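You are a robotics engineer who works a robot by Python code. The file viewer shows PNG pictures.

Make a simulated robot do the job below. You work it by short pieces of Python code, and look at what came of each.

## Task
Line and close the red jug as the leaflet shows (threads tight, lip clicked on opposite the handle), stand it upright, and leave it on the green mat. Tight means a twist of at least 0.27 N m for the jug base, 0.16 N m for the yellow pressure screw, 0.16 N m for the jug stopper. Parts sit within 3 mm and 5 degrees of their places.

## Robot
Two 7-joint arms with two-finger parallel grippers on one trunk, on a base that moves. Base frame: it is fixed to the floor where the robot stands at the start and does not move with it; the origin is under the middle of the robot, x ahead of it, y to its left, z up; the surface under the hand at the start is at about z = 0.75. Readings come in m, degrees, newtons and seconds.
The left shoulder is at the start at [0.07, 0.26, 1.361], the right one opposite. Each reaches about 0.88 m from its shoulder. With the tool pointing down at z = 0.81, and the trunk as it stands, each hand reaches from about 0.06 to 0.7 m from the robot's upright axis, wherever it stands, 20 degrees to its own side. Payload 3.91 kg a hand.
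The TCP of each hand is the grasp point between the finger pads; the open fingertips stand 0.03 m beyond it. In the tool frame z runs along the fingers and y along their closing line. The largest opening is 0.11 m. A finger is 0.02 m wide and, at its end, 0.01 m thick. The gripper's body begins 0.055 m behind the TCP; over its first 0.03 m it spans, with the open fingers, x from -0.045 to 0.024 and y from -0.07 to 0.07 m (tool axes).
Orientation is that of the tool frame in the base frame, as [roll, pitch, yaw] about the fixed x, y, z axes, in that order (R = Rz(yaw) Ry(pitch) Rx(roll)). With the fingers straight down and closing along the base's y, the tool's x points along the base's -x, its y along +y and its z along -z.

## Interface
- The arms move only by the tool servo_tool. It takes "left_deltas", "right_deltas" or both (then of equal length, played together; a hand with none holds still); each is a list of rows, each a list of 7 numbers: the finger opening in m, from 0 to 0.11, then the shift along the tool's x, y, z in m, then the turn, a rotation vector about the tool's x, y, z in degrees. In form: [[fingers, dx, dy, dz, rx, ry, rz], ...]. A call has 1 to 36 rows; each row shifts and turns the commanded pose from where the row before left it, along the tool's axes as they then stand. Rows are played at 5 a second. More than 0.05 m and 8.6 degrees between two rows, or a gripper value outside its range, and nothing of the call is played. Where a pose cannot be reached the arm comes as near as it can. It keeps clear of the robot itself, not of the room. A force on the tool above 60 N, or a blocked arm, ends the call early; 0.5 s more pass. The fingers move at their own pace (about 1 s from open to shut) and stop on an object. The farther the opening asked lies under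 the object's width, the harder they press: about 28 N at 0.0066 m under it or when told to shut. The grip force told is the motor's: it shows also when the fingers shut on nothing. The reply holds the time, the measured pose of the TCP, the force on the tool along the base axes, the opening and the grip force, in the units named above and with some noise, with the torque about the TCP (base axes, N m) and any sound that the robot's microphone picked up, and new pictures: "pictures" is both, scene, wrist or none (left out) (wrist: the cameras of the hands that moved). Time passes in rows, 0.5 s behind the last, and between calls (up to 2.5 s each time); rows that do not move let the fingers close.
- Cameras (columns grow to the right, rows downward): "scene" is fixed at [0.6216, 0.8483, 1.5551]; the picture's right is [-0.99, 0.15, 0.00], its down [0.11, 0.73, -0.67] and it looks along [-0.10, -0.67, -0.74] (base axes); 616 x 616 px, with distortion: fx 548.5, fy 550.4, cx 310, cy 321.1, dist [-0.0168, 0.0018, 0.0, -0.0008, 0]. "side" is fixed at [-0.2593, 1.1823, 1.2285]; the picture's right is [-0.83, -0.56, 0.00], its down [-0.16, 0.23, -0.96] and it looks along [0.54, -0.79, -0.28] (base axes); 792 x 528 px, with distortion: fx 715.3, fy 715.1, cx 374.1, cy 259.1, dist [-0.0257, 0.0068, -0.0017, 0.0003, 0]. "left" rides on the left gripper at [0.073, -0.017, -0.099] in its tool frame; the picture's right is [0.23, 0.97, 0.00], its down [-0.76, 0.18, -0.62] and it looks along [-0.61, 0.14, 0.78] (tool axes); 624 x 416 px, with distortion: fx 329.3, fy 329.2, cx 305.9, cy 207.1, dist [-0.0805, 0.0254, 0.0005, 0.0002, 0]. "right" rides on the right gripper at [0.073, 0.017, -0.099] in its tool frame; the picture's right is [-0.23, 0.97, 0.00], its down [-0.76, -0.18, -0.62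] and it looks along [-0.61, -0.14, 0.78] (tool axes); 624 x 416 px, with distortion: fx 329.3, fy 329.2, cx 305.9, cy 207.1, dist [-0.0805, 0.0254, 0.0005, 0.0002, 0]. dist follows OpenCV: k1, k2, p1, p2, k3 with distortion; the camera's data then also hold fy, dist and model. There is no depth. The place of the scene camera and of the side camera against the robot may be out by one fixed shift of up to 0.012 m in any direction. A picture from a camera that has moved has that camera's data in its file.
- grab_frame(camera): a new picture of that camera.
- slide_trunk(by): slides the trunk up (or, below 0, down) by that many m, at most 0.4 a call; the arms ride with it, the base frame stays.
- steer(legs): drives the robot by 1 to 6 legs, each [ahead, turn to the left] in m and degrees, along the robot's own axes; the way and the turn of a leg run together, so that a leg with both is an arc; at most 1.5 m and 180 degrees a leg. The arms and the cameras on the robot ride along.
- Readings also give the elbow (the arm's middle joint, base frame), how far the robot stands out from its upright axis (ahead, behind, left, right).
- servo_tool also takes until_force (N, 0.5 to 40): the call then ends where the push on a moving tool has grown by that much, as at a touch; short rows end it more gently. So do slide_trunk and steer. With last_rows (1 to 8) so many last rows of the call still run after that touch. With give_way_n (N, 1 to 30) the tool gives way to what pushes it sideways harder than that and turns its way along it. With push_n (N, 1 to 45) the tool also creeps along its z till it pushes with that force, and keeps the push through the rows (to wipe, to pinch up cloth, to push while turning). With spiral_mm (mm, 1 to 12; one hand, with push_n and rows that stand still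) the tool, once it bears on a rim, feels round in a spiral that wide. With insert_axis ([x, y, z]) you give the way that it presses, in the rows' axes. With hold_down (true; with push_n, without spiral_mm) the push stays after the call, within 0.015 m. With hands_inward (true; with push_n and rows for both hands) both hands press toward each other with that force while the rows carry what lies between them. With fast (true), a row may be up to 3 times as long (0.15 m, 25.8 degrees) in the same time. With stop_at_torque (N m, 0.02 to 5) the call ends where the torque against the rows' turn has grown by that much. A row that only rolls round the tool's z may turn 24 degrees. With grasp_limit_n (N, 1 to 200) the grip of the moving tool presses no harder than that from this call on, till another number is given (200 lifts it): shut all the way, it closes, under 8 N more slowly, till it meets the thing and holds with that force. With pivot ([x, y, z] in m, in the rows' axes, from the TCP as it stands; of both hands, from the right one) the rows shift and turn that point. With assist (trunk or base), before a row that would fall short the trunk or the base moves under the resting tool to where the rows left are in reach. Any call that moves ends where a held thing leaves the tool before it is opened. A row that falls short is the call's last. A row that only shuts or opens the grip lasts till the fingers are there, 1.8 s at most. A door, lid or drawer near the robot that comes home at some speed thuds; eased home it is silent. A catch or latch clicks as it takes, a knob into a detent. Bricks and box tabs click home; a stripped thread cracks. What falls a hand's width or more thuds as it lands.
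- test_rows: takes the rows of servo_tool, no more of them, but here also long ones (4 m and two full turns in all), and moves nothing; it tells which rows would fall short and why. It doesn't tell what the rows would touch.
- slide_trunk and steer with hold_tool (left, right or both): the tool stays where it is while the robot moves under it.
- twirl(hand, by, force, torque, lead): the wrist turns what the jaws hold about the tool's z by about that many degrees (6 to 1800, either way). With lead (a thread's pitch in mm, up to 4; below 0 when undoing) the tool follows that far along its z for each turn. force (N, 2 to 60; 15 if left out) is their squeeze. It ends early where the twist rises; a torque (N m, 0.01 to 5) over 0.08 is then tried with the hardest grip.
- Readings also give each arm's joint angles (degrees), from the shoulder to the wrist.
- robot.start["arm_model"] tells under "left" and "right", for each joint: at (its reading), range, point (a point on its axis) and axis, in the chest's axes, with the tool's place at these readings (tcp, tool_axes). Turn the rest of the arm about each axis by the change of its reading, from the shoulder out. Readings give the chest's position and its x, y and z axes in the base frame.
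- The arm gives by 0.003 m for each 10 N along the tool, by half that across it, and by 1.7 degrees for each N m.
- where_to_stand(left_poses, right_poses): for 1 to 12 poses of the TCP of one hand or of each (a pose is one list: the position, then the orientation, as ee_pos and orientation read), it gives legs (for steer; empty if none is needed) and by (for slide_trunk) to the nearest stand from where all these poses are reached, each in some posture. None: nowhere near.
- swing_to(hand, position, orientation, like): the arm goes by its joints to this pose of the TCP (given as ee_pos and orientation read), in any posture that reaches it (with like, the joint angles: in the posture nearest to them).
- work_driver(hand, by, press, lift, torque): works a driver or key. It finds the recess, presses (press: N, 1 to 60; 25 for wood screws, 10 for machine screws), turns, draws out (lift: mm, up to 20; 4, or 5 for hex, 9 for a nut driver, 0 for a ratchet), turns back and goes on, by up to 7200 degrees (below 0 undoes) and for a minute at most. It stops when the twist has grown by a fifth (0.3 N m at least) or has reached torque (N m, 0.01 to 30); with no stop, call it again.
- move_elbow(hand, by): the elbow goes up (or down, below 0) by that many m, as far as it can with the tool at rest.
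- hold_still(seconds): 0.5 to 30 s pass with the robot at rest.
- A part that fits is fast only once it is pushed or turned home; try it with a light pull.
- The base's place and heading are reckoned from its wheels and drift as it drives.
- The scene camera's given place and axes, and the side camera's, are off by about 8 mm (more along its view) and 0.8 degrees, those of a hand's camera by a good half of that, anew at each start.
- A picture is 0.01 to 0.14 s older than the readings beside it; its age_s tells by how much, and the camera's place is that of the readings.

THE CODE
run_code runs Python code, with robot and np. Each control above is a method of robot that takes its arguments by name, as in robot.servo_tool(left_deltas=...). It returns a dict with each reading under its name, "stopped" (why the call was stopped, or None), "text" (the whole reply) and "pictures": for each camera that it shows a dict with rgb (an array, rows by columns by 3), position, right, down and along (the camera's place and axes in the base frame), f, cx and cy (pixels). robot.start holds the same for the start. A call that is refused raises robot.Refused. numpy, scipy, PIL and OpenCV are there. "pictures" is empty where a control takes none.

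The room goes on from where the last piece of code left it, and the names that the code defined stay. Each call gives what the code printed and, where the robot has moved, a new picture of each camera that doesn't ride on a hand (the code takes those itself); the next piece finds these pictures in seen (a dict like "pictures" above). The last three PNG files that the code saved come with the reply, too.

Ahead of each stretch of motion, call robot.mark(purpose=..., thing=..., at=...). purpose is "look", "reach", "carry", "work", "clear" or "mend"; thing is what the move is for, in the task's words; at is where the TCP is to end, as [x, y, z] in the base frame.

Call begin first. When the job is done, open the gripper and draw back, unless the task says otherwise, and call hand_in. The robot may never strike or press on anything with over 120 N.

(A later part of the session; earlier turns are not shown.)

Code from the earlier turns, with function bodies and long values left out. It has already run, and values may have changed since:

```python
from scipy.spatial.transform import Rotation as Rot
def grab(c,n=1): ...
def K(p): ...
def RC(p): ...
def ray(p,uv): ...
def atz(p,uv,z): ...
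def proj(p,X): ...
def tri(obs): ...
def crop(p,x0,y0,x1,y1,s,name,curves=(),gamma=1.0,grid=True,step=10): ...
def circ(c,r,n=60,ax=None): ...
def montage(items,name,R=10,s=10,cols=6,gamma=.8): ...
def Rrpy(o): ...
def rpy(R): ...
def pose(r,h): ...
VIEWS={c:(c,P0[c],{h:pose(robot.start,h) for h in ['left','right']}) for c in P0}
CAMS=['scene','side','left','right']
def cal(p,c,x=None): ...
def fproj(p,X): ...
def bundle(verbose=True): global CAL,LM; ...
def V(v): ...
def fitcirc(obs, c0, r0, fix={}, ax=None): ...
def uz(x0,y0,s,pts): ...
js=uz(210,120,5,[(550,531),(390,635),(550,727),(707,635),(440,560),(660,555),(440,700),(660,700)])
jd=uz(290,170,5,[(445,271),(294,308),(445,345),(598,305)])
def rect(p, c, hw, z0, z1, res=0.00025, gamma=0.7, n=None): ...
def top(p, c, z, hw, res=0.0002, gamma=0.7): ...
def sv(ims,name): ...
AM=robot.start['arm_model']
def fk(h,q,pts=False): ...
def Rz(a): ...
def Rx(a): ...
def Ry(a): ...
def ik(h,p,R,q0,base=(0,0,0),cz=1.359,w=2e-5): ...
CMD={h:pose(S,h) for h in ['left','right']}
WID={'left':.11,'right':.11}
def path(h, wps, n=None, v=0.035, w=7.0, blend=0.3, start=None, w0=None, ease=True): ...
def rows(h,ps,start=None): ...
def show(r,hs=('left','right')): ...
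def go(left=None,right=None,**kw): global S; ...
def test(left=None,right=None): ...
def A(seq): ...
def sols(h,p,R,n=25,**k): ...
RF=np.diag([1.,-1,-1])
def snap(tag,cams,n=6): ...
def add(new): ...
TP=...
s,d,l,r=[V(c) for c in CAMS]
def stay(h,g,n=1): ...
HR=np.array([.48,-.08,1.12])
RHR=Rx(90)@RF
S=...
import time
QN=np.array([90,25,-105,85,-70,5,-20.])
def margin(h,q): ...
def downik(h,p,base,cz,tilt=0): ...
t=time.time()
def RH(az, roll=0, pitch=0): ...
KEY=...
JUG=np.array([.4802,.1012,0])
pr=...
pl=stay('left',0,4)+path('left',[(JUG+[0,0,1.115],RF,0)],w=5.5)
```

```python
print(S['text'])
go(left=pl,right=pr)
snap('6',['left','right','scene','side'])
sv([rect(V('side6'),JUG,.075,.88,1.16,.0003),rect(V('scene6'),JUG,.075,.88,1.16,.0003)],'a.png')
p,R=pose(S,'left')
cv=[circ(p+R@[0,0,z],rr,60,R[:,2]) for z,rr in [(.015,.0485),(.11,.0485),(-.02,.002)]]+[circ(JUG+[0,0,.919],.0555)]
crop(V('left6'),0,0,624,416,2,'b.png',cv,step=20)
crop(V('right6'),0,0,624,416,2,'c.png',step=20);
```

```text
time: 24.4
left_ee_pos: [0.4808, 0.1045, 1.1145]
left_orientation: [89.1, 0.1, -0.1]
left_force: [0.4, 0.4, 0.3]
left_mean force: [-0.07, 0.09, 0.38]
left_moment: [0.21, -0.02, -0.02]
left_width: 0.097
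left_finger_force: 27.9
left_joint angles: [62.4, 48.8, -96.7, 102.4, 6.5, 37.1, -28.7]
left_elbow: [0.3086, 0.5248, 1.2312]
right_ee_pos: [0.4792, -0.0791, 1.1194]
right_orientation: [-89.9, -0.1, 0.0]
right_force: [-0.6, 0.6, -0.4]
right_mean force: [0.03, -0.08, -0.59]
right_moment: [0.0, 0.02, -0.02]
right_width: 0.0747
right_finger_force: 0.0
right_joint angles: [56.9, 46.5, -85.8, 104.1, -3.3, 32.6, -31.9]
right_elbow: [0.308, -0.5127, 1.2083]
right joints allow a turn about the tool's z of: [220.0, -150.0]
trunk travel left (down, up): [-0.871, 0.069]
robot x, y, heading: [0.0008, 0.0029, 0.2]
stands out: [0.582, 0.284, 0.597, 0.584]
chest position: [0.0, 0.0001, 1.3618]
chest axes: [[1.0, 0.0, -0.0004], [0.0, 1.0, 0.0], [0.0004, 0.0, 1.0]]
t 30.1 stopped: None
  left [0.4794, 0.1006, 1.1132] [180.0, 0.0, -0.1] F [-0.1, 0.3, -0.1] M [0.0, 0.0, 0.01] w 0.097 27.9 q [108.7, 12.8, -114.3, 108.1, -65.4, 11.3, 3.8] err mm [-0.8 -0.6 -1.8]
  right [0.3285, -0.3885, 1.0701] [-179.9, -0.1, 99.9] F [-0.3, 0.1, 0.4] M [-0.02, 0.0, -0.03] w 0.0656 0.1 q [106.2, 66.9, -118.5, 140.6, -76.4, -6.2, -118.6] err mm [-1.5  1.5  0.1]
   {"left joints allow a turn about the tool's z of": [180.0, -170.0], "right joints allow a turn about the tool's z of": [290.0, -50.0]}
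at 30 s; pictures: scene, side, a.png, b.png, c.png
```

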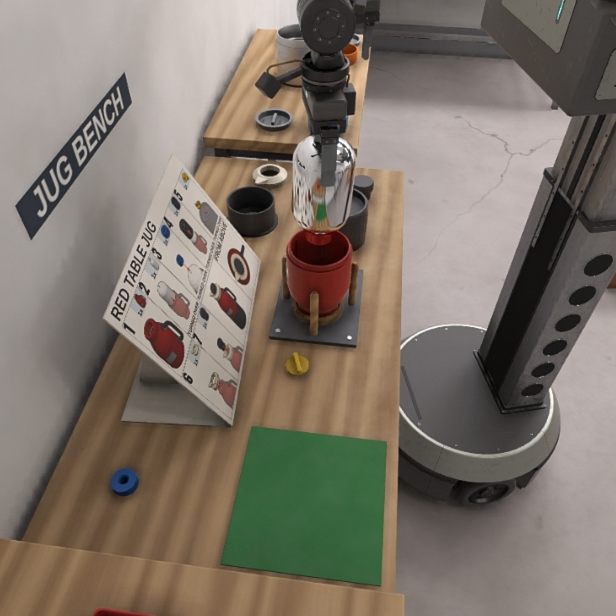

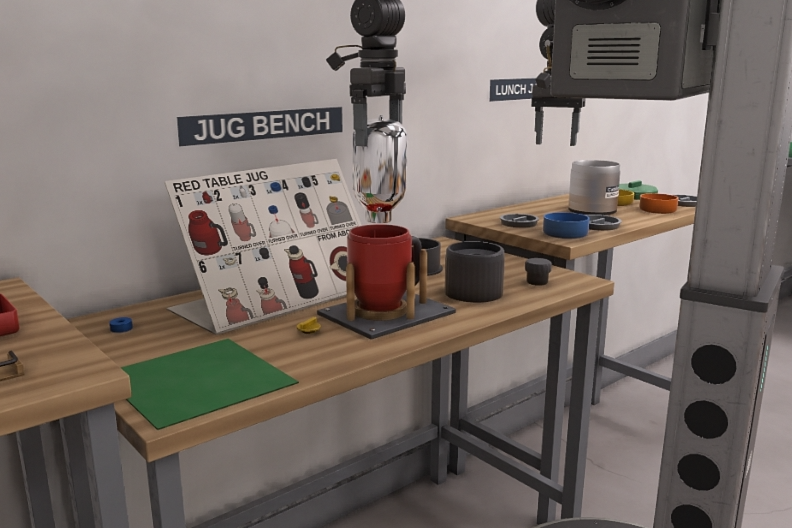

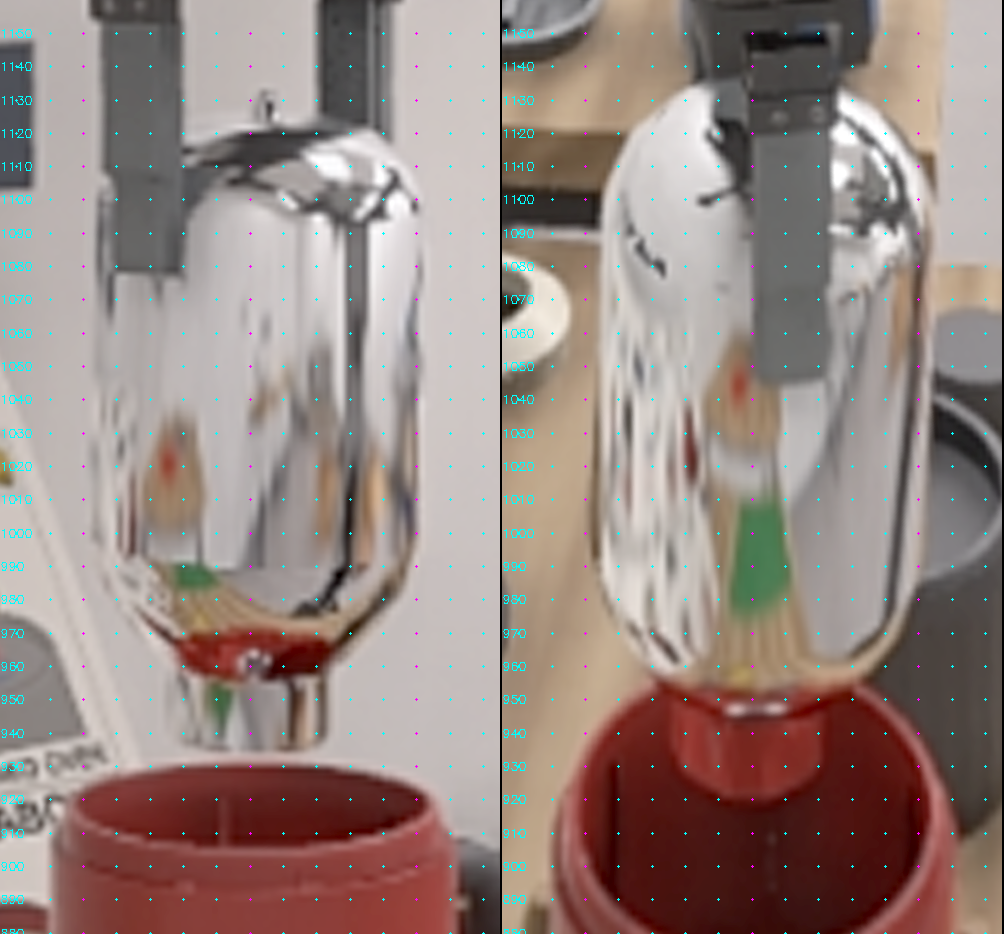

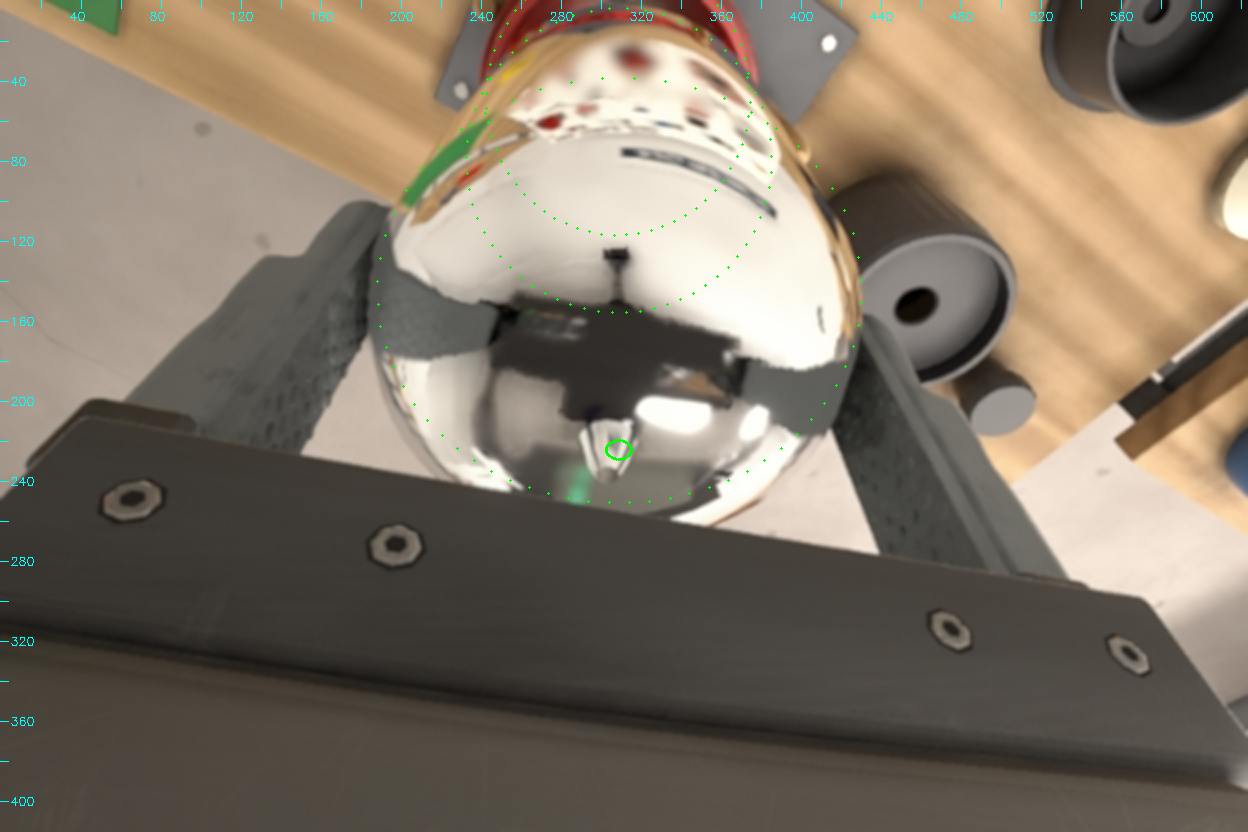

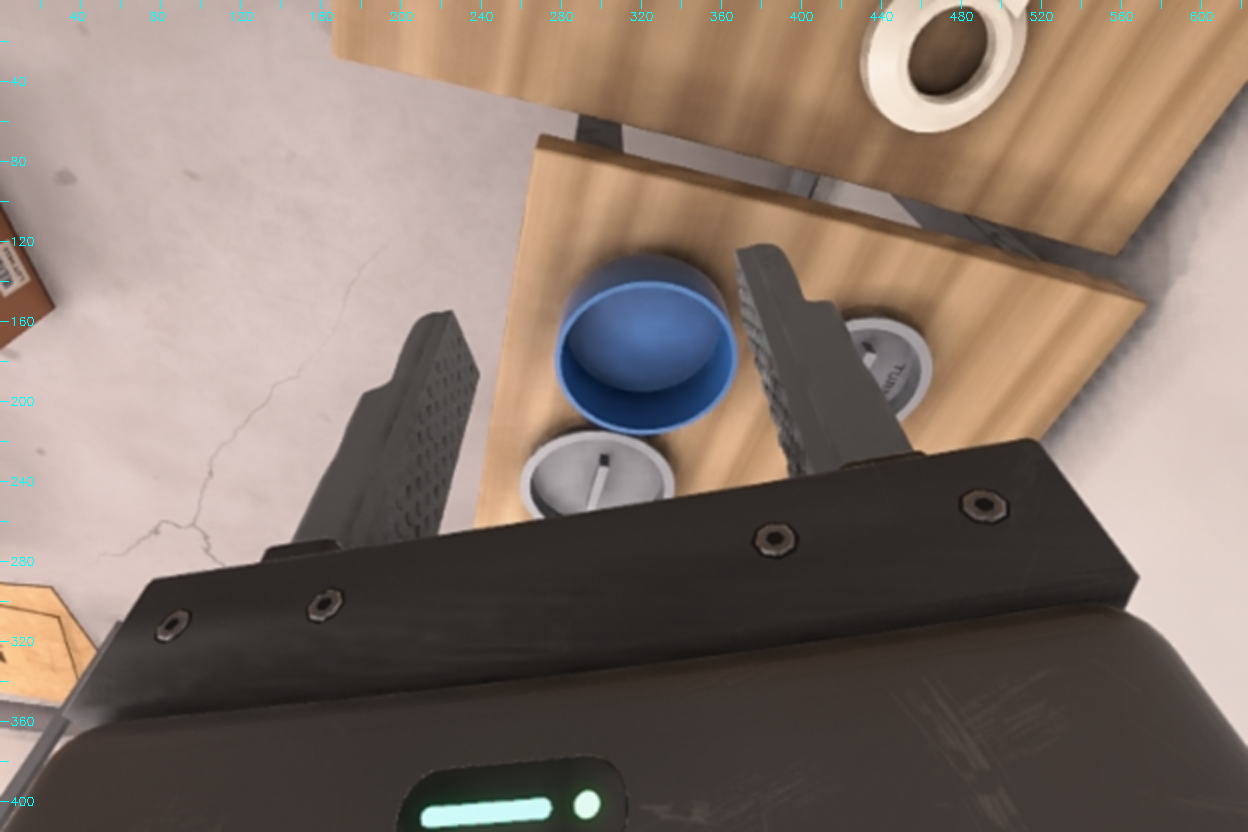

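```python
def align(u,v):
    u=np.array(u,float)/np.linalg.norm(u); v=np.array(v,float)/np.linalg.norm(v); a=np.cross(u,v); n=np.linalg.norm(a)
    return Rot.from_rotvec(a/n*np.arctan2(n,u@v)).as_matrix() if n>1e-9 else np.eye(3)
Q=align([-.038,.009,1],[0,0,1]); c=JUG+[-.0044,.0009,1.09]
p,R=CMD['left']; p2=Q@(p-c)+JUG+[0,0,1.09]; R2=Q@R
go(left=path('left',[(p2-[0,0,.068],R2,0)],v=.015))
snap('7',['scene','side'])
sv([rect(V('side7'),JUG,.075,.86,1.09,.00025),rect(V('scene7'),JUG,.075,.86,1.09,.00025)],'a.png')
```

```text
t 31.8 stopped: None
  left [0.4844, 0.1, 1.0471] [-179.8, 2.1, -0.3] F [0.3, -0.1, 0.2] M [-0.03, -0.03, 0.01] w 0.097 27.9 q [100.8, 10.9, -117.7, 102.1, -63.2, 7.1, -0.3] err mm [-1.1 -0.1  0.3]
   {"left joints allow a turn about the tool's z of": [180.0, -170.0]}
at 32 s; pictures: scene, side, a.png
```

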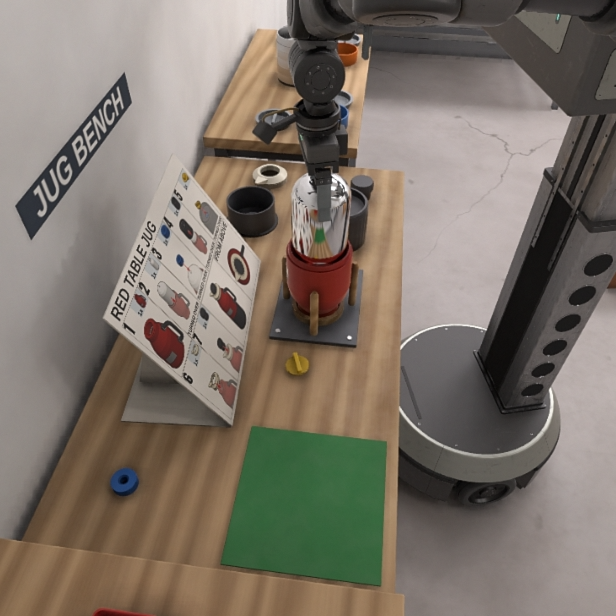

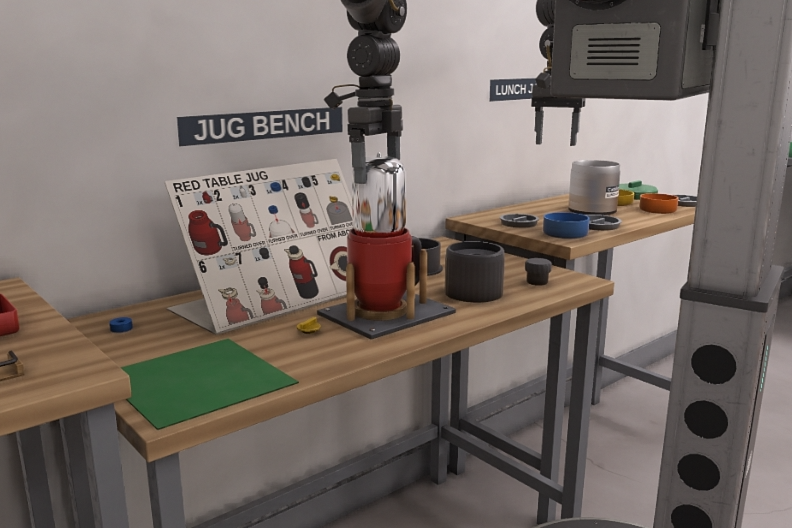

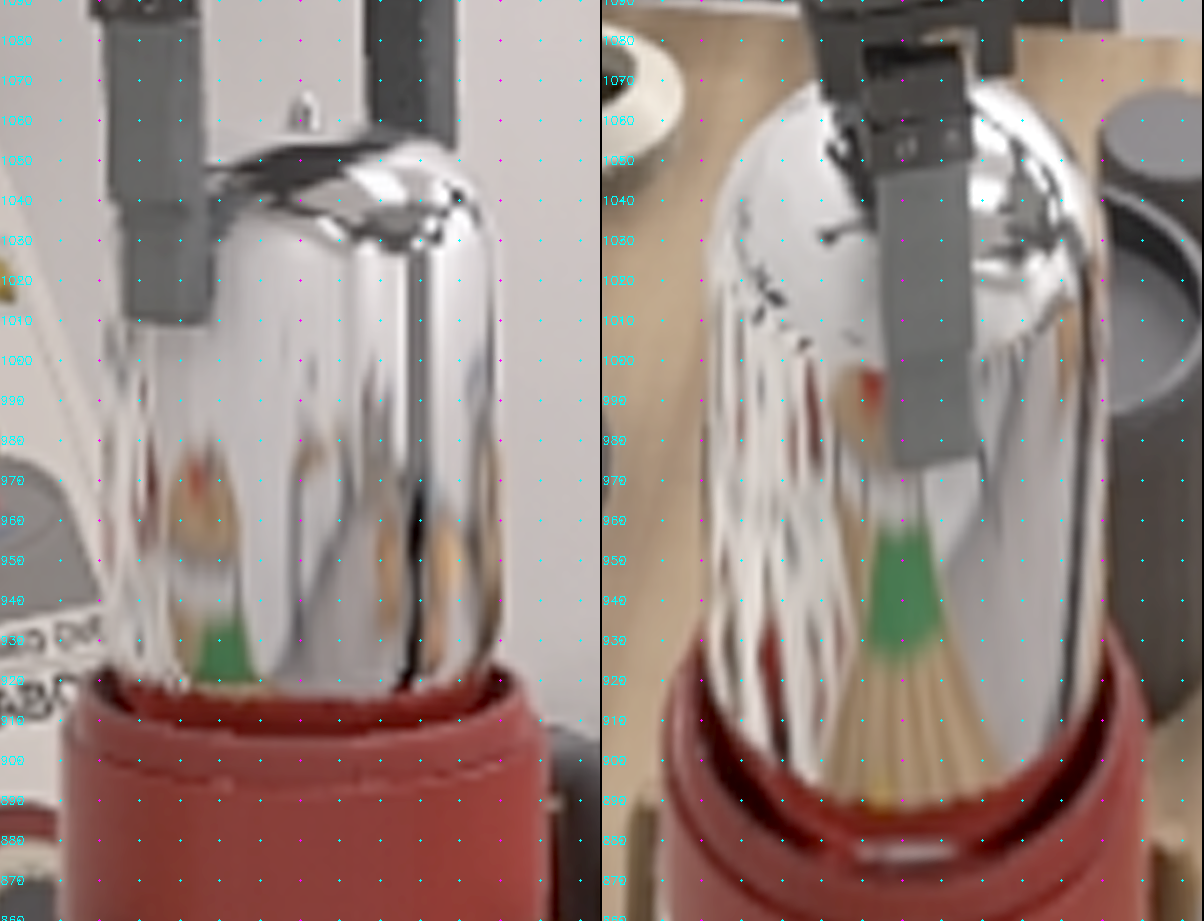

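```python
def line(h,d,n,g=None):
    p,R=CMD[h]; return [(p+np.array(d,float)*(i+1)/n,R,WID[h] if g is None else g) for i in range(n)]
p,R=CMD['left']
zs=list(np.linspace(p[2],.968,17)[1:])+list(np.linspace(.968,.952,9)[1:])
go(left=[(np.array([p[0],p[1],z]),R,0) for z in zs],until_force=6)
print(S['text'])
snap('8',['scene','side'])
sv([rect(V('side8'),JUG,.075,.84,1.02,.00025),rect(V('scene8'),JUG,.075,.84,1.02,.00025)],'a.png')
```

```text
t 37.4 stopped: stopped in row 24 (left hand): the force on the tool changed by as much as was asked; the commanded pose now lies on the row's line, as far along as the tool got
  left [0.4873, 0.1014, 0.9581] [-179.5, 2.2, -0.1] F [0.0, 1.3, -0.6] M [0.07, -0.01, -0.02] w 0.097 27.6 q [91.0, 8.4, -123.0, 93.8, -57.9, 1.0, -5.4] err mm [0. 0. 0.]
   {"left joints allow a turn about the tool's z of": [170.0, -180.0], 'stopped in row 24 (left hand)': "the force on the tool changed by as much as was asked; the commanded pose now lies on the row's line, as far along as the tool got"}
time: 37.4
left_ee_pos: [0.4873, 0.1014, 0.9581]
left_orientation: [-179.5, 2.2, -0.1]
left_force: [0.0, 1.3, -0.6]
left_moment: [0.07, -0.01, -0.02]
left_width: 0.097
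left_finger_force: 27.6
left_joint angles: [91.0, 8.4, -123.0, 93.8, -57.9, 1.0, -5.4]
left_elbow: [0.4472, 0.2888, 1.3501]
right_ee_pos: [0.3281, -0.3885, 1.0701]
right_orientation: [-179.9, -0.1, 99.9]
right_force: [0.8, 0.6, -0.3]
right_moment: [-0.02, -0.02, 0.02]
right_width: 0.0656
right_finger_force: 0.0
right_joint angles: [106.0, 66.9, -118.5, 140.5, -76.3, -6.4, -118.6]
right_elbow: [0.2408, -0.5953, 1.3945]
left joints allow a turn about the tool's z of: [170.0, -180.0]
trunk travel left (down, up): [-0.872, 0.068]
robot x, y, heading: [0.0008, 0.0029, 0.2]
stands out: [0.591, 0.284, 0.361, 0.668]
chest position: [-0.0012, -0.0004, 1.3609]
chest axes: [[1.0, 0.0, 0.0], [0.0, 1.0, 0.0002], [0.0, -0.0002, 1.0]]
stopped in row 24 (left hand): the force on the tool changed by as much as was asked; the commanded pose now lies on the row's line, as far along as the tool got
at 37 s; pictures: scene, side, a.png
```

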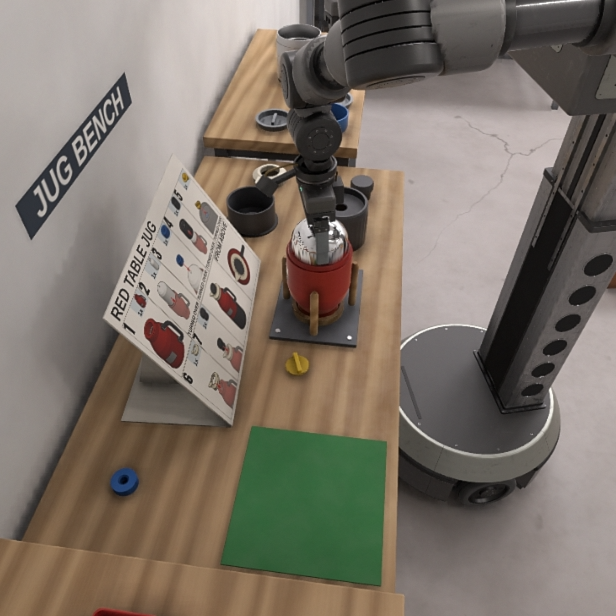

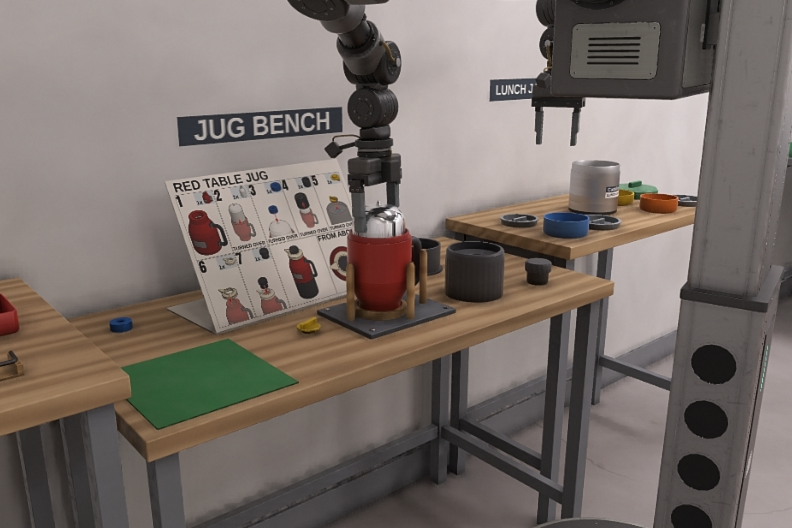

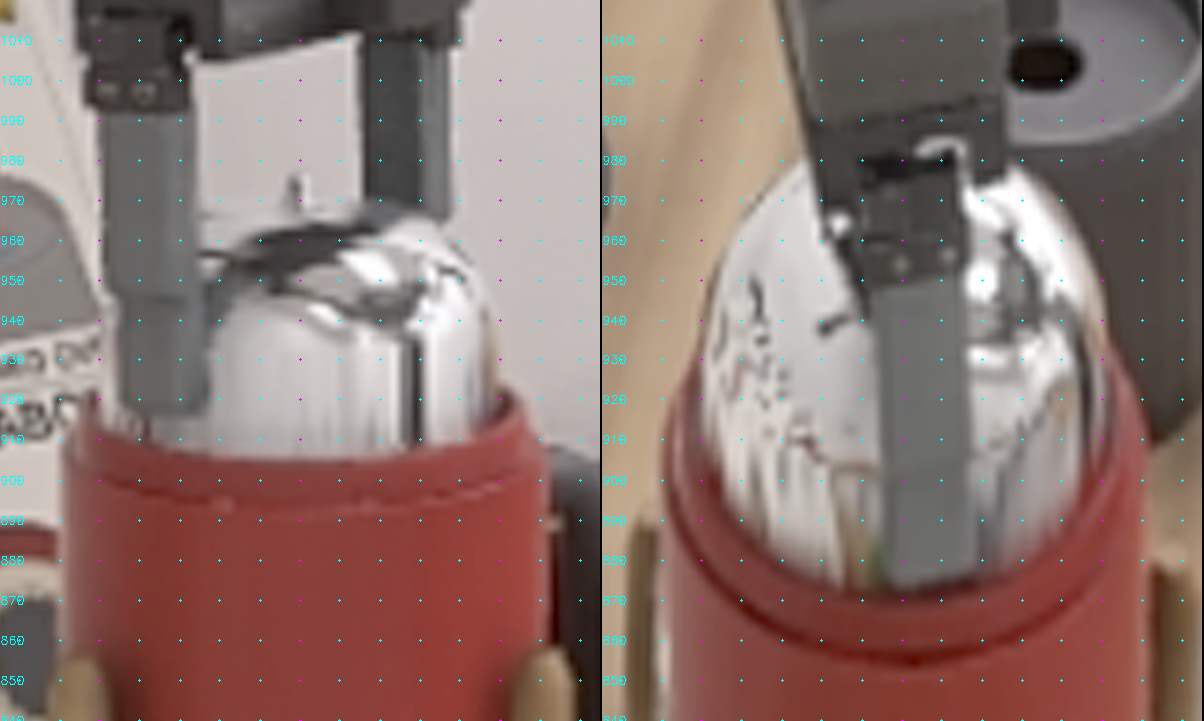

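```python
robot.mark(purpose='work',thing='liner',at=[.486,.101,.955])
go(left=line('left',[-.0013,-.0004,0],1)*6,push_n=12)
print(S['text'])
```

```text
t 38.7 stopped: None
  left [0.4848, 0.1001, 0.9579] [-179.3, 2.0, -0.2] F [1.8, 0.5, 9.9] M [0.1, 0.02, 0.01] w 0.097 27.5 q [90.9, 8.3, -122.9, 94.0, -58.0, 0.7, -5.1] err mm [0. 0. 0.]
   {'left_mean force': [1.72, 1.77, 12.74], 'right_mean force': [0.0, -0.02, -0.12], "left joints allow a turn about the tool's z of": [170.0, -180.0]}
time: 38.7
left_ee_pos: [0.4848, 0.1001, 0.9579]
left_orientation: [-179.3, 2.0, -0.2]
left_force: [1.8, 0.5, 9.9]
left_mean force: [1.72, 1.77, 12.74]
left_moment: [0.1, 0.02, 0.01]
left_width: 0.097
left_finger_force: 27.5
left_joint angles: [90.9, 8.3, -122.9, 94.0, -58.0, 0.7, -5.1]
left_elbow: [0.4497, 0.2889, 1.3502]
right_ee_pos: [0.3272, -0.3895, 1.0707]
right_orientation: [-179.9, -0.1, 99.9]
right_force: [-0.1, -0.2, 0.0]
right_mean force: [0.0, -0.02, -0.12]
right_moment: [-0.03, -0.02, 0.03]
right_width: 0.0656
right_finger_force: 0.0
right_joint angles: [106.0, 66.9, -118.5, 140.5, -76.3, -6.4, -118.6]
right_elbow: [0.2436, -0.5983, 1.3932]
left joints allow a turn about the tool's z of: [170.0, -180.0]
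trunk travel left (down, up): [-0.872, 0.068]
robot x, y, heading: [0.0008, 0.0029, 0.2]
stands out: [0.589, 0.284, 0.36, 0.668]
chest position: [-0.0, 0.0003, 1.3616]
chest axes: [[1.0, 0.0, 0.0006], [0.0, 1.0, 0.0002], [-0.0006, -0.0002, 1.0]]
at 39 s; pictures: scene, side
```

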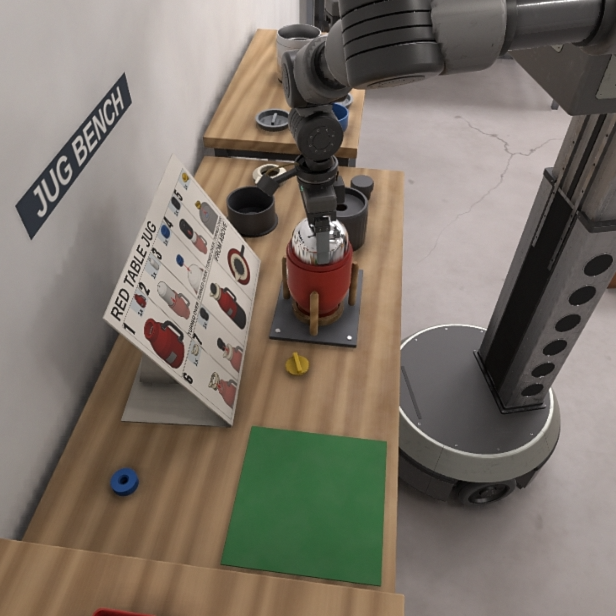

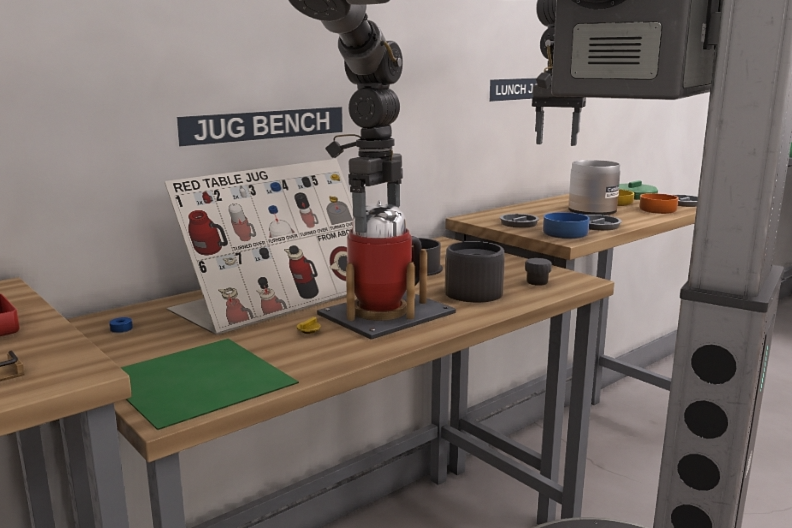

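```python
robot.mark(purpose='clear',thing='liner',at=[.49,.11,1.06])
p,R=CMD['left']
ps=[(p+[0,0,.0035],R,0),(p+[0,0,.0035],R,.11)]
ps+=path('left',[(p+[0,0,.05],R,.11),((.49,.11,1.063),RF,.09)],start=ps[-1][:2],w0=.11,v=.022)
go(left=ps)
CMD['left']=(pose(S,'left')[0],CMD['left'][1])
snap('9',['left','scene','side'])
sv([rect(V('side9'),JUG,.075,.84,1.02,.00025),rect(V('scene9'),JUG,.075,.84,1.02,.00025)],'a.png')
crop(V('left9'),0,0,624,416,2,'b.png',[circ(JUG+[0,0,.919],.0555),circ(JUG+[0,0,.977],.002)],step=20);
```

```text
t 42.1 stopped: None
  left [0.4908, 0.1118, 1.0575] [179.6, 0.2, 0.4] F [1.1, 0.3, -0.2] M [0.01, 0.02, -0.01] w 0.089 0.1 q [101.4, 13.3, -116.8, 103.8, -63.8, 5.5, -0.5] err mm [ 0.8  1.8 -5.5]
   {"left joints allow a turn about the tool's z of": [180.0, -170.0]}
at 42 s; pictures: scene, side, a.png, b.png
```

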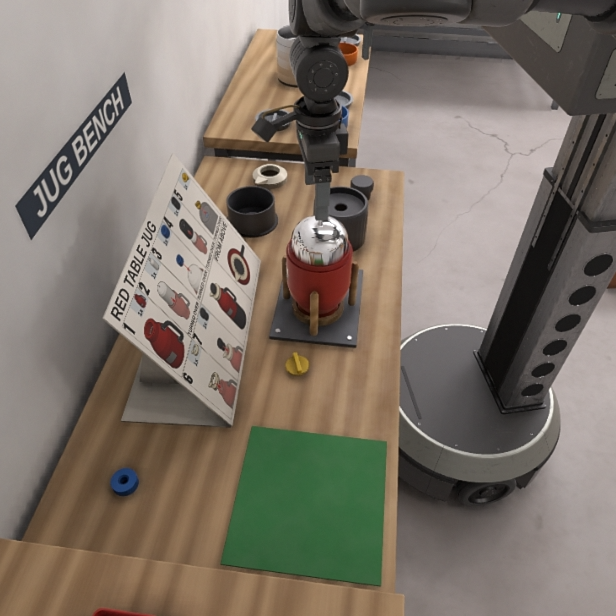

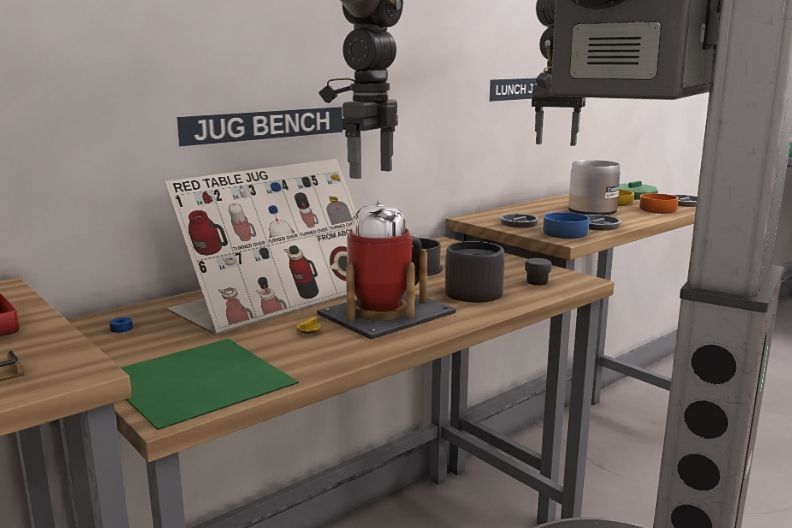

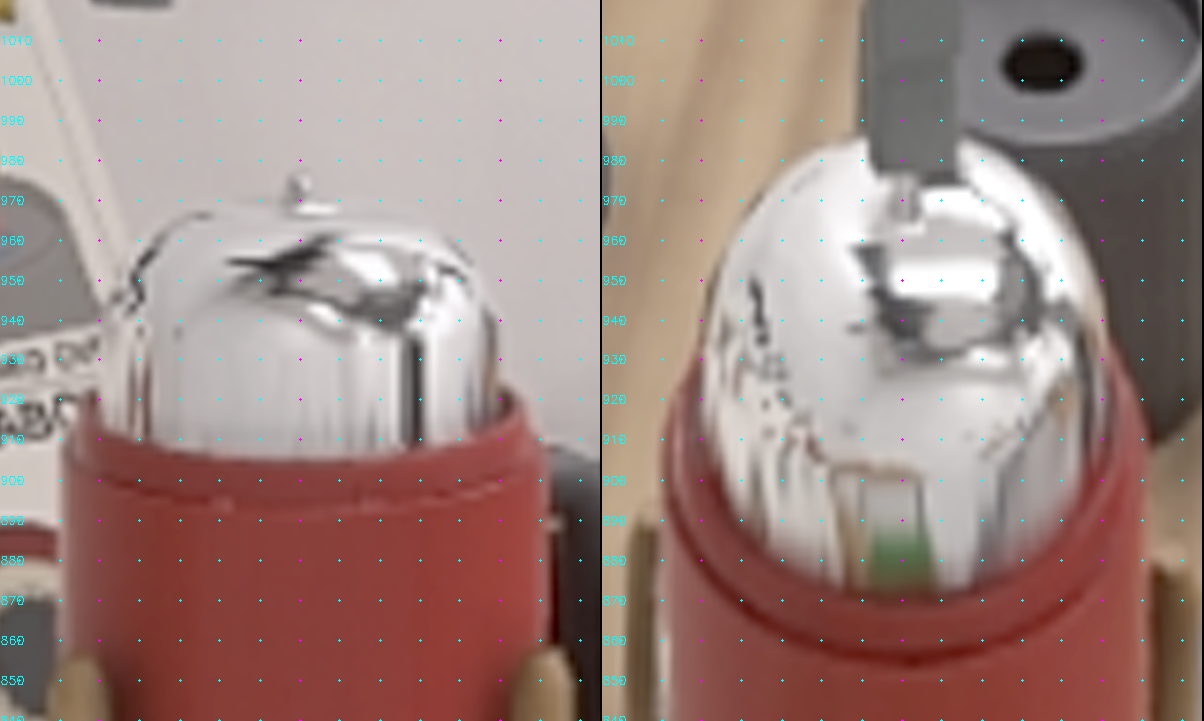

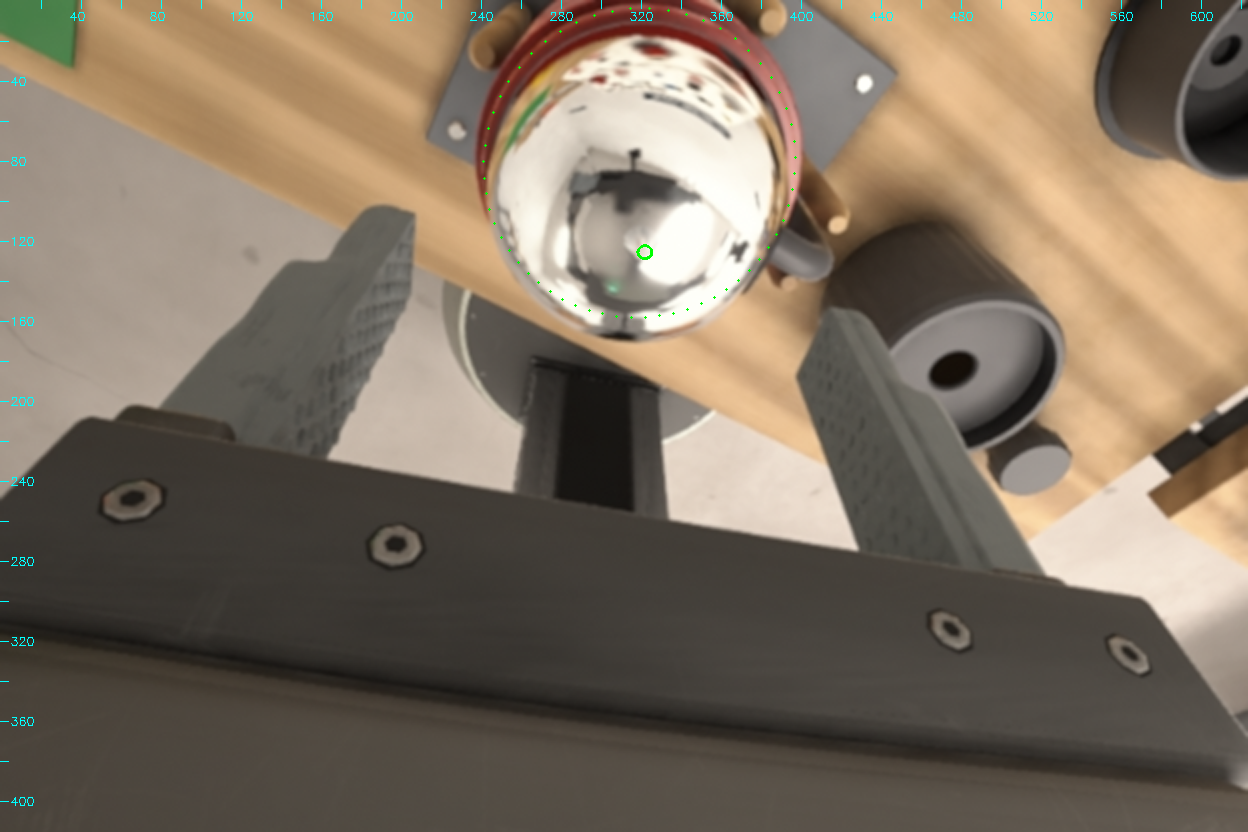

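```python
def pred(v,keys):
    o=[]
    for k in keys:
        uv=fproj(V(v),LM[k])[0]; H,W=VIEWS[v][1]['rgb'].shape[:2]
        if 0<uv[0]<W and 0<uv[1]<H: o.append((k+' '+v,VIEWS[v][1],tuple(uv.round(1))))
    return o
it=pred('left9',['matB','bolt2','pl2','bolt3','pl3','hole','tab3b'])+pred('left6',['matB','bolt2','pl2','bolt3','pl3','hole','tab3b'])+pred('left3',['hole','tab3b'])+pred('right6',['tab3a','tab3b','spoutA'])
montage(it,'a.png',R=12,s=9)
sv([crop(V('left9'),290,95,350,155,10,None,gamma=2.5),crop(V('left9'),440,140,550,255,6,None)],'b.png')
sv([crop(V('side9'),335,120,405,190,8,None),crop(V('side9'),520,90,590,160,8,None)],'c.png')
```

```text
at 42 s; pictures: a.png, b.png, c.png
```

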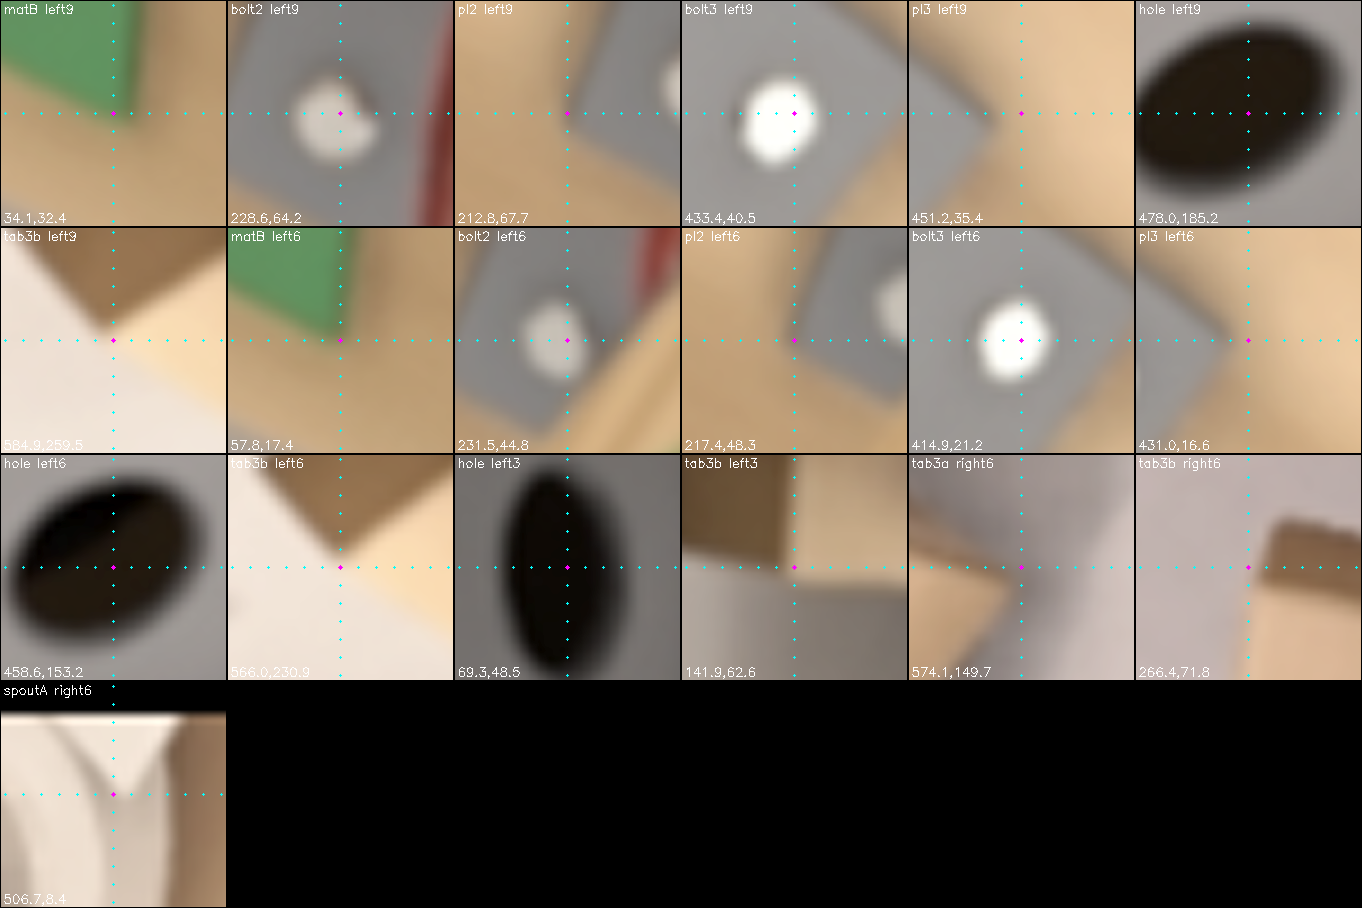

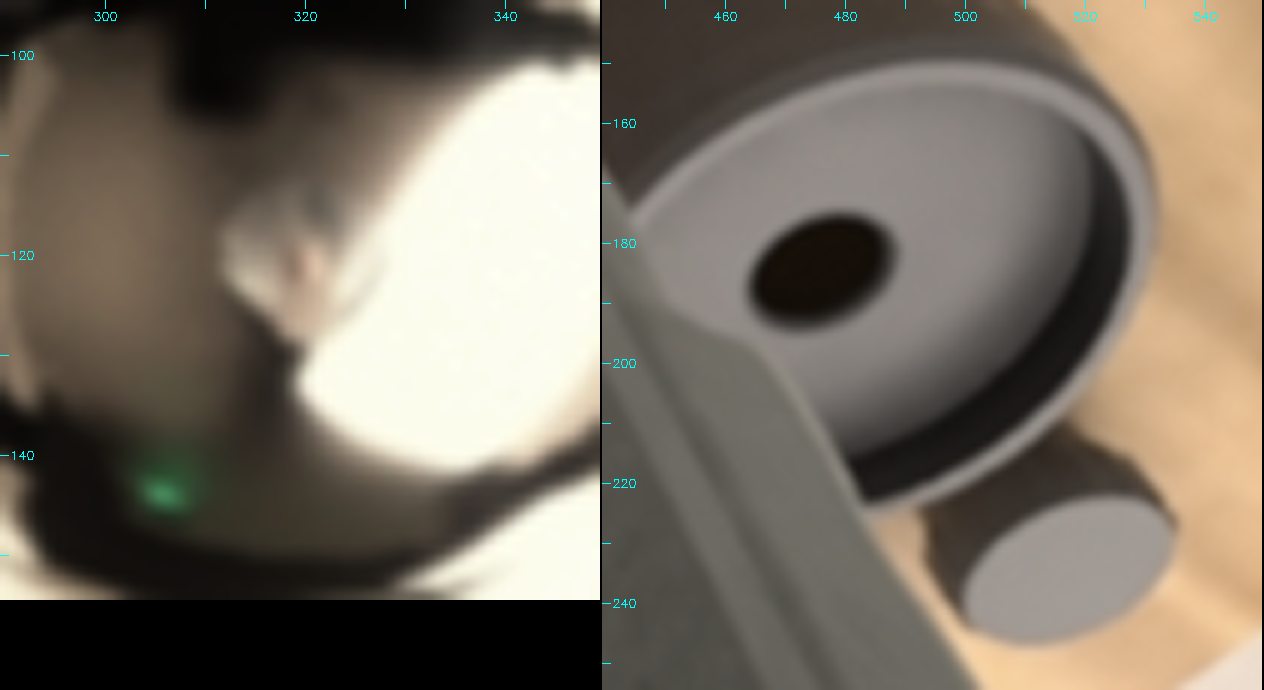

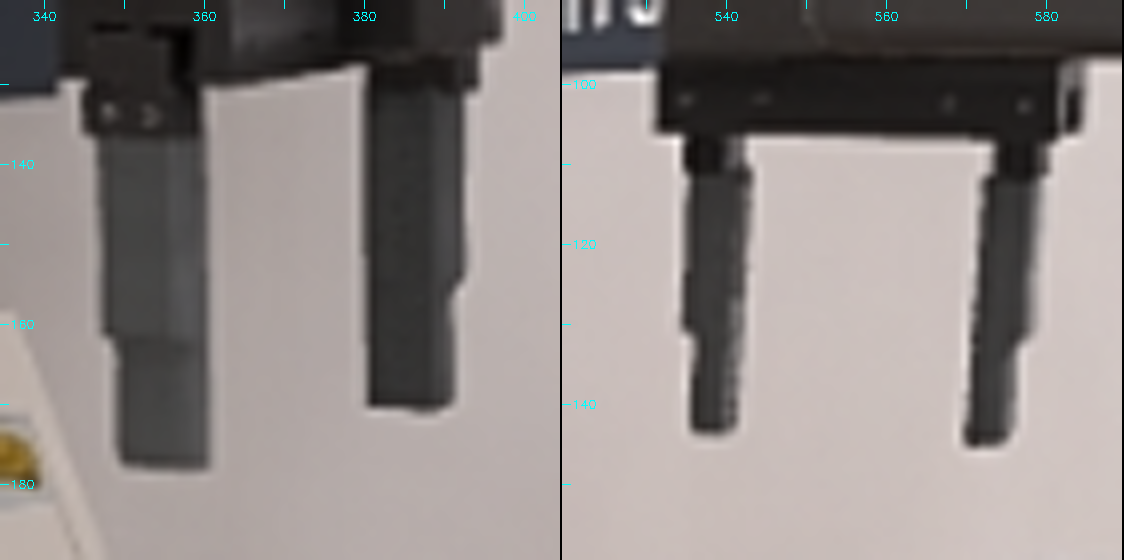

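```python
add({'matB':{'left9':(36,33.7),'left6':(58,18.3)},'bolt2':{'left9':(228,65),'left6':(230.2,44.8)},'pl2':{'left9':(212.7,68.9),'left6':(216.6,49.1)},
'bolt3':{'left9':(431.7,41.3),'left6':(414,21.2)},'pl3':{'left9':(448.5,36.8),'left6':(428.8,16.8)},'hole':{'left9':(476.2,184.8),'left6':(457.8,152.6),'left3':(69,49.6)},
'tab3b':{'left9':(584.3,259),'left6':(566,230),'left3':(141,64),'right6':(267.2,73.5)},'tab3a':{'right6':(573.3,151.2)},'spoutA':{'right6':(508,9)},
'stop':{'left9':(517.3,234.5),'side':(538,260.6)}})
TP+=[('side9','left',(0,-.0495,.03),(355,177.6),.7),('side9','left',(0,.0495,.03),(385.8,170.4),.7),('side9','right',(0,.0378,.03),(538.3,143.4),.7),('side9','right',(0,-.0378,.03),(572.5,145),.7)]
bundle(False)
s,d,l,r=[V(c) for c in CAMS]; r1=V('right1'); l9=V('left9')
for k in ['hole','stop','blue','yel1','yel2','spoutA','spoutB','spoutT','matA','matB','matC','matD']: print(k,LM[k])
b9=[(440+(a-602)/6-.5,140+b/6-.5) for a,b in [(650,225),(760,137),(940,83),(1080,125),(1128,230),(1085,360),(980,460),(880,500)]]
print('base inner rim',fitcirc([(l9,b9),(r,uz(0,0,4,[(185,20),(215,130),(290,255),(410,352),(560,396),(680,365),(745,270),(763,150),(738,30)]))],(.39,-.12,.848),.052))
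print('jug rim',fitcirc([(s,js),(d,jd)],(.48,.1,.91),.048))
print('pip',tri([(l9,(321,127)),(d,tuple(fproj(d,JUG+[.0003,.0003,.976])[0]))]))
BASE=np.array(S['robot x, y, heading']); tgt=np.array([.125,.30]); dv=tgt-BASE[:2]; a=np.degrees(np.arctan2(dv[1],dv[0]))
print(a,np.linalg.norm(dv))
def drive(legs,b):
    x,y,th=b
    for L,A_ in legs:
        for i in range(100): x+=L/100*np.cos(np.radians(th+A_/200)); y+=L/100*np.sin(np.radians(th+A_/200)); th+=A_/100
    return np.array([x,y,th])
print(drive([[0,a-.2],[np.linalg.norm(dv),0],[0,-a]],BASE))
for base,cz in [((.125,.30,0),1.30),((.135,.30,-2),1.30),((.135,.30,-2),1.359)]:
    print(base,cz)
    for k,h,p,tl in KEY[:8]+[('m1','right',(.559,.494,1.08),0),('m2','right',(.565,.47,1.08),0),('m3','right',(.565,.47,1.02),0),('bp','right',(.39,-.125,.865),0),('bp2','right',(.40,-.11,1.05),0)]:
        q,e=downik(h,p,base,cz,tl); print('   ',k,round(e,3),q.round(0))
```

```text
cost 50.23539652415876 160
scene [ -1.3402   2.388  -12.6568] [ 0.0641 -0.653   0.01  ] sd [2.0694 1.7779 1.63  ] [0.0965 0.1145 0.0814]
side [-0.4031 -9.7332 -1.9113] [-0.0078  0.3223 -0.2685] sd [2.0592 2.0306 2.1024] [0.085  0.0843 0.0772]
left [-1.8394  4.3079  2.8223] [-0.206  -0.1208  0.5716] sd [0.8608 0.8513 0.4412] [0.1148 0.0898 0.0539]
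right [ 2.0096  2.6106 -8.714 ] [-0.0497 -0.2955  0.0573] sd [0.6963 0.9387 0.6176] [0.143  0.0804 0.0562]
  res matB left9 [-1.3816 -0.0621]
  res tab3b left3 [ 0.4567 -0.9954]
  res right(0.01, -0.055, 0.03) right [0.2201 1.6388]
  res right(-0.01, -0.055, 0.03) right [0.5308 2.5929]
  res right(0.01, 0.055, 0.03) right [-3.1898  1.995 ]
  res right(-0.01, 0.055, 0.03) right [-2.41   2.651]
  res left(0.01, -0.055, 0.03) left [4.0625 0.7057]
  res left(-0.01, -0.055, 0.03) left [3.5379 2.9399]
  res left(0.01, 0.055, 0.03) left [-3.2776 -1.6959]
  res left(-0.01, 0.055, 0.03) left [-4.4172  0.0187]
  res left(0, 0.0495, 0.03) side9 [-0.7351 -0.7149]
hole [ 0.3903 -0.1257  0.8312]
stop [ 0.3065 -0.2669  0.798 ]
blue [0.8431 0.4252 0.7633]
yel1 [0.5435 0.2191 0.7699]
yel2 [0.5396 0.2614 0.7709]
spoutA [ 0.556  -0.3653  0.7724]
spoutB [ 0.5326 -0.3473  0.7719]
spoutT [ 0.5645 -0.3306  0.7753]
matA [0.6362 0.3522 0.7508]
matB [0.4161 0.4172 0.7507]
matC [0.4814 0.6366 0.7512]
matD [0.7012 0.5727 0.7511]
base inner rim (array([ 0.391 , -0.1234,  0.8496,  0.0522]), 0.5321985139594411)
jug rim (array([0.4792, 0.1   , 0.9193, 0.0568]), 0.6283540073147879)
pip (array([0.4796, 0.1016, 0.9764]), [0.0007925710960748613, 0.0007925710960749527])
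67.3130696486353 0.32201560521192135
[ 0.125  0.3   -0.   ]
(0.125, 0.3, 0) 1.3
    blue25 0.0 [  70.   -2. -130.   32.  -30.    3.  -50.]
    pip 0.0 [ 96. -23. -99.  96. -69. -14. -30.]
    baseover 0.0 [118.  32. -97. 143. -75.  21.  10.]
    basescrew 0.0 [  99.   29. -107.  141.  -76.   -4.    8.]
    hand 0.0 [111.   2. -92. 119. -79.  18. -11.]
    yel 0.0 [  72.    5. -118.   90.  -61.  -17.  -35.]
    lipR 0.0 [  65.   64. -116.   54.  -43.   16.  -37.]
    stopR 0.0 [  66.   90. -129.  109.  -29.  -17.  -11.]
    m1 0.026 [101. -23. -95.  72. -79.  11. -45.]
    m2 0.012 [101. -23. -95.  70. -82.  12. -45.]
    m3 0.013 [ 90. -23. -93.  67. -84.   1. -49.]
    bp 0.0 [  74.   74. -118.  129.  -56.  -30.   -3.]
    bp2 0.021 [ 138.   72. -147.  144.  -72.    3.   11.]
(0.135, 0.3, -2) 1.3
    blue25 0.0 [  72.    5. -126.   44.  -31.   -5.  -50.]
    pip 0.0 [ 97. -22. -99. 100. -68. -14. -27.]
    baseover 0.0 [118.  30. -97. 143. -74.  21.  10.]
    basescrew 0.0 [  99.   27. -107.  141.  -75.   -4.    8.]
    hand 0.0 [111.  -0. -91. 119. -79.  18. -11.]
    yel 0.0 [  72.    3. -118.   90.  -61.  -18.  -35.]
    lipR 0.0 [  66.   62. -116.   55.  -43.   15.  -38.]
    stopR 0.0 [  66.   89. -128.  110.  -30.  -18.  -12.]
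    m1 0.034 [101. -23. -94.  75. -77.  11. -44.]
    m2 0.02 [101. -23. -94.  74. -80.  11. -44.]
    m3 0.021 [ 90. -23. -93.  71. -83.   0. -48.]
    bp 0.0 [  74.   72. -118.  130.  -57.  -30.   -3.]
    bp2 0.022 [ 136.   69. -147.  144.  -70.    3.   11.]
(0.135, 0.3, -2) 1.359
    blue25 0.0 [  59.   -7. -147.   13.  -20.   15.  -39.]
    pip 0.0 [  89.  -22. -106.   96.  -65.  -20.  -31.]
    baseover 0.0 [ 110.   28. -102.  144.  -75.    9.   10.]
    basescrew 0.0 [  90.   26. -111.  135.  -75.  -14.    3.]
    hand 0.0 [104.  -2. -96. 119. -78.  10. -11.]
    yel 0.0 [  67.    0. -123.   79.  -54.  -17.  -42.]
    lipR 0.0 [  56.   53. -116.   39.  -36.   22.  -37.]
    stopR 0.0 [  54.   80. -127.  100.  -18.  -16.  -11.]
    m1 0.035 [ 89. -23. -93.  72. -80.  -0. -49.]
    m2 0.021 [ 90. -23. -93.  71. -82.   0. -48.]
    m3 0.022 [ 79. -23. -91.  66. -83. -10. -54.]
    bp 0.0 [  65.   68. -120.  121.  -45.  -32.  -11.]
    bp2 0.007 [ 121.   67. -147.  144.  -63.  -13.   11.]
at 42 s; pictures: none, as the robot has not moved
```

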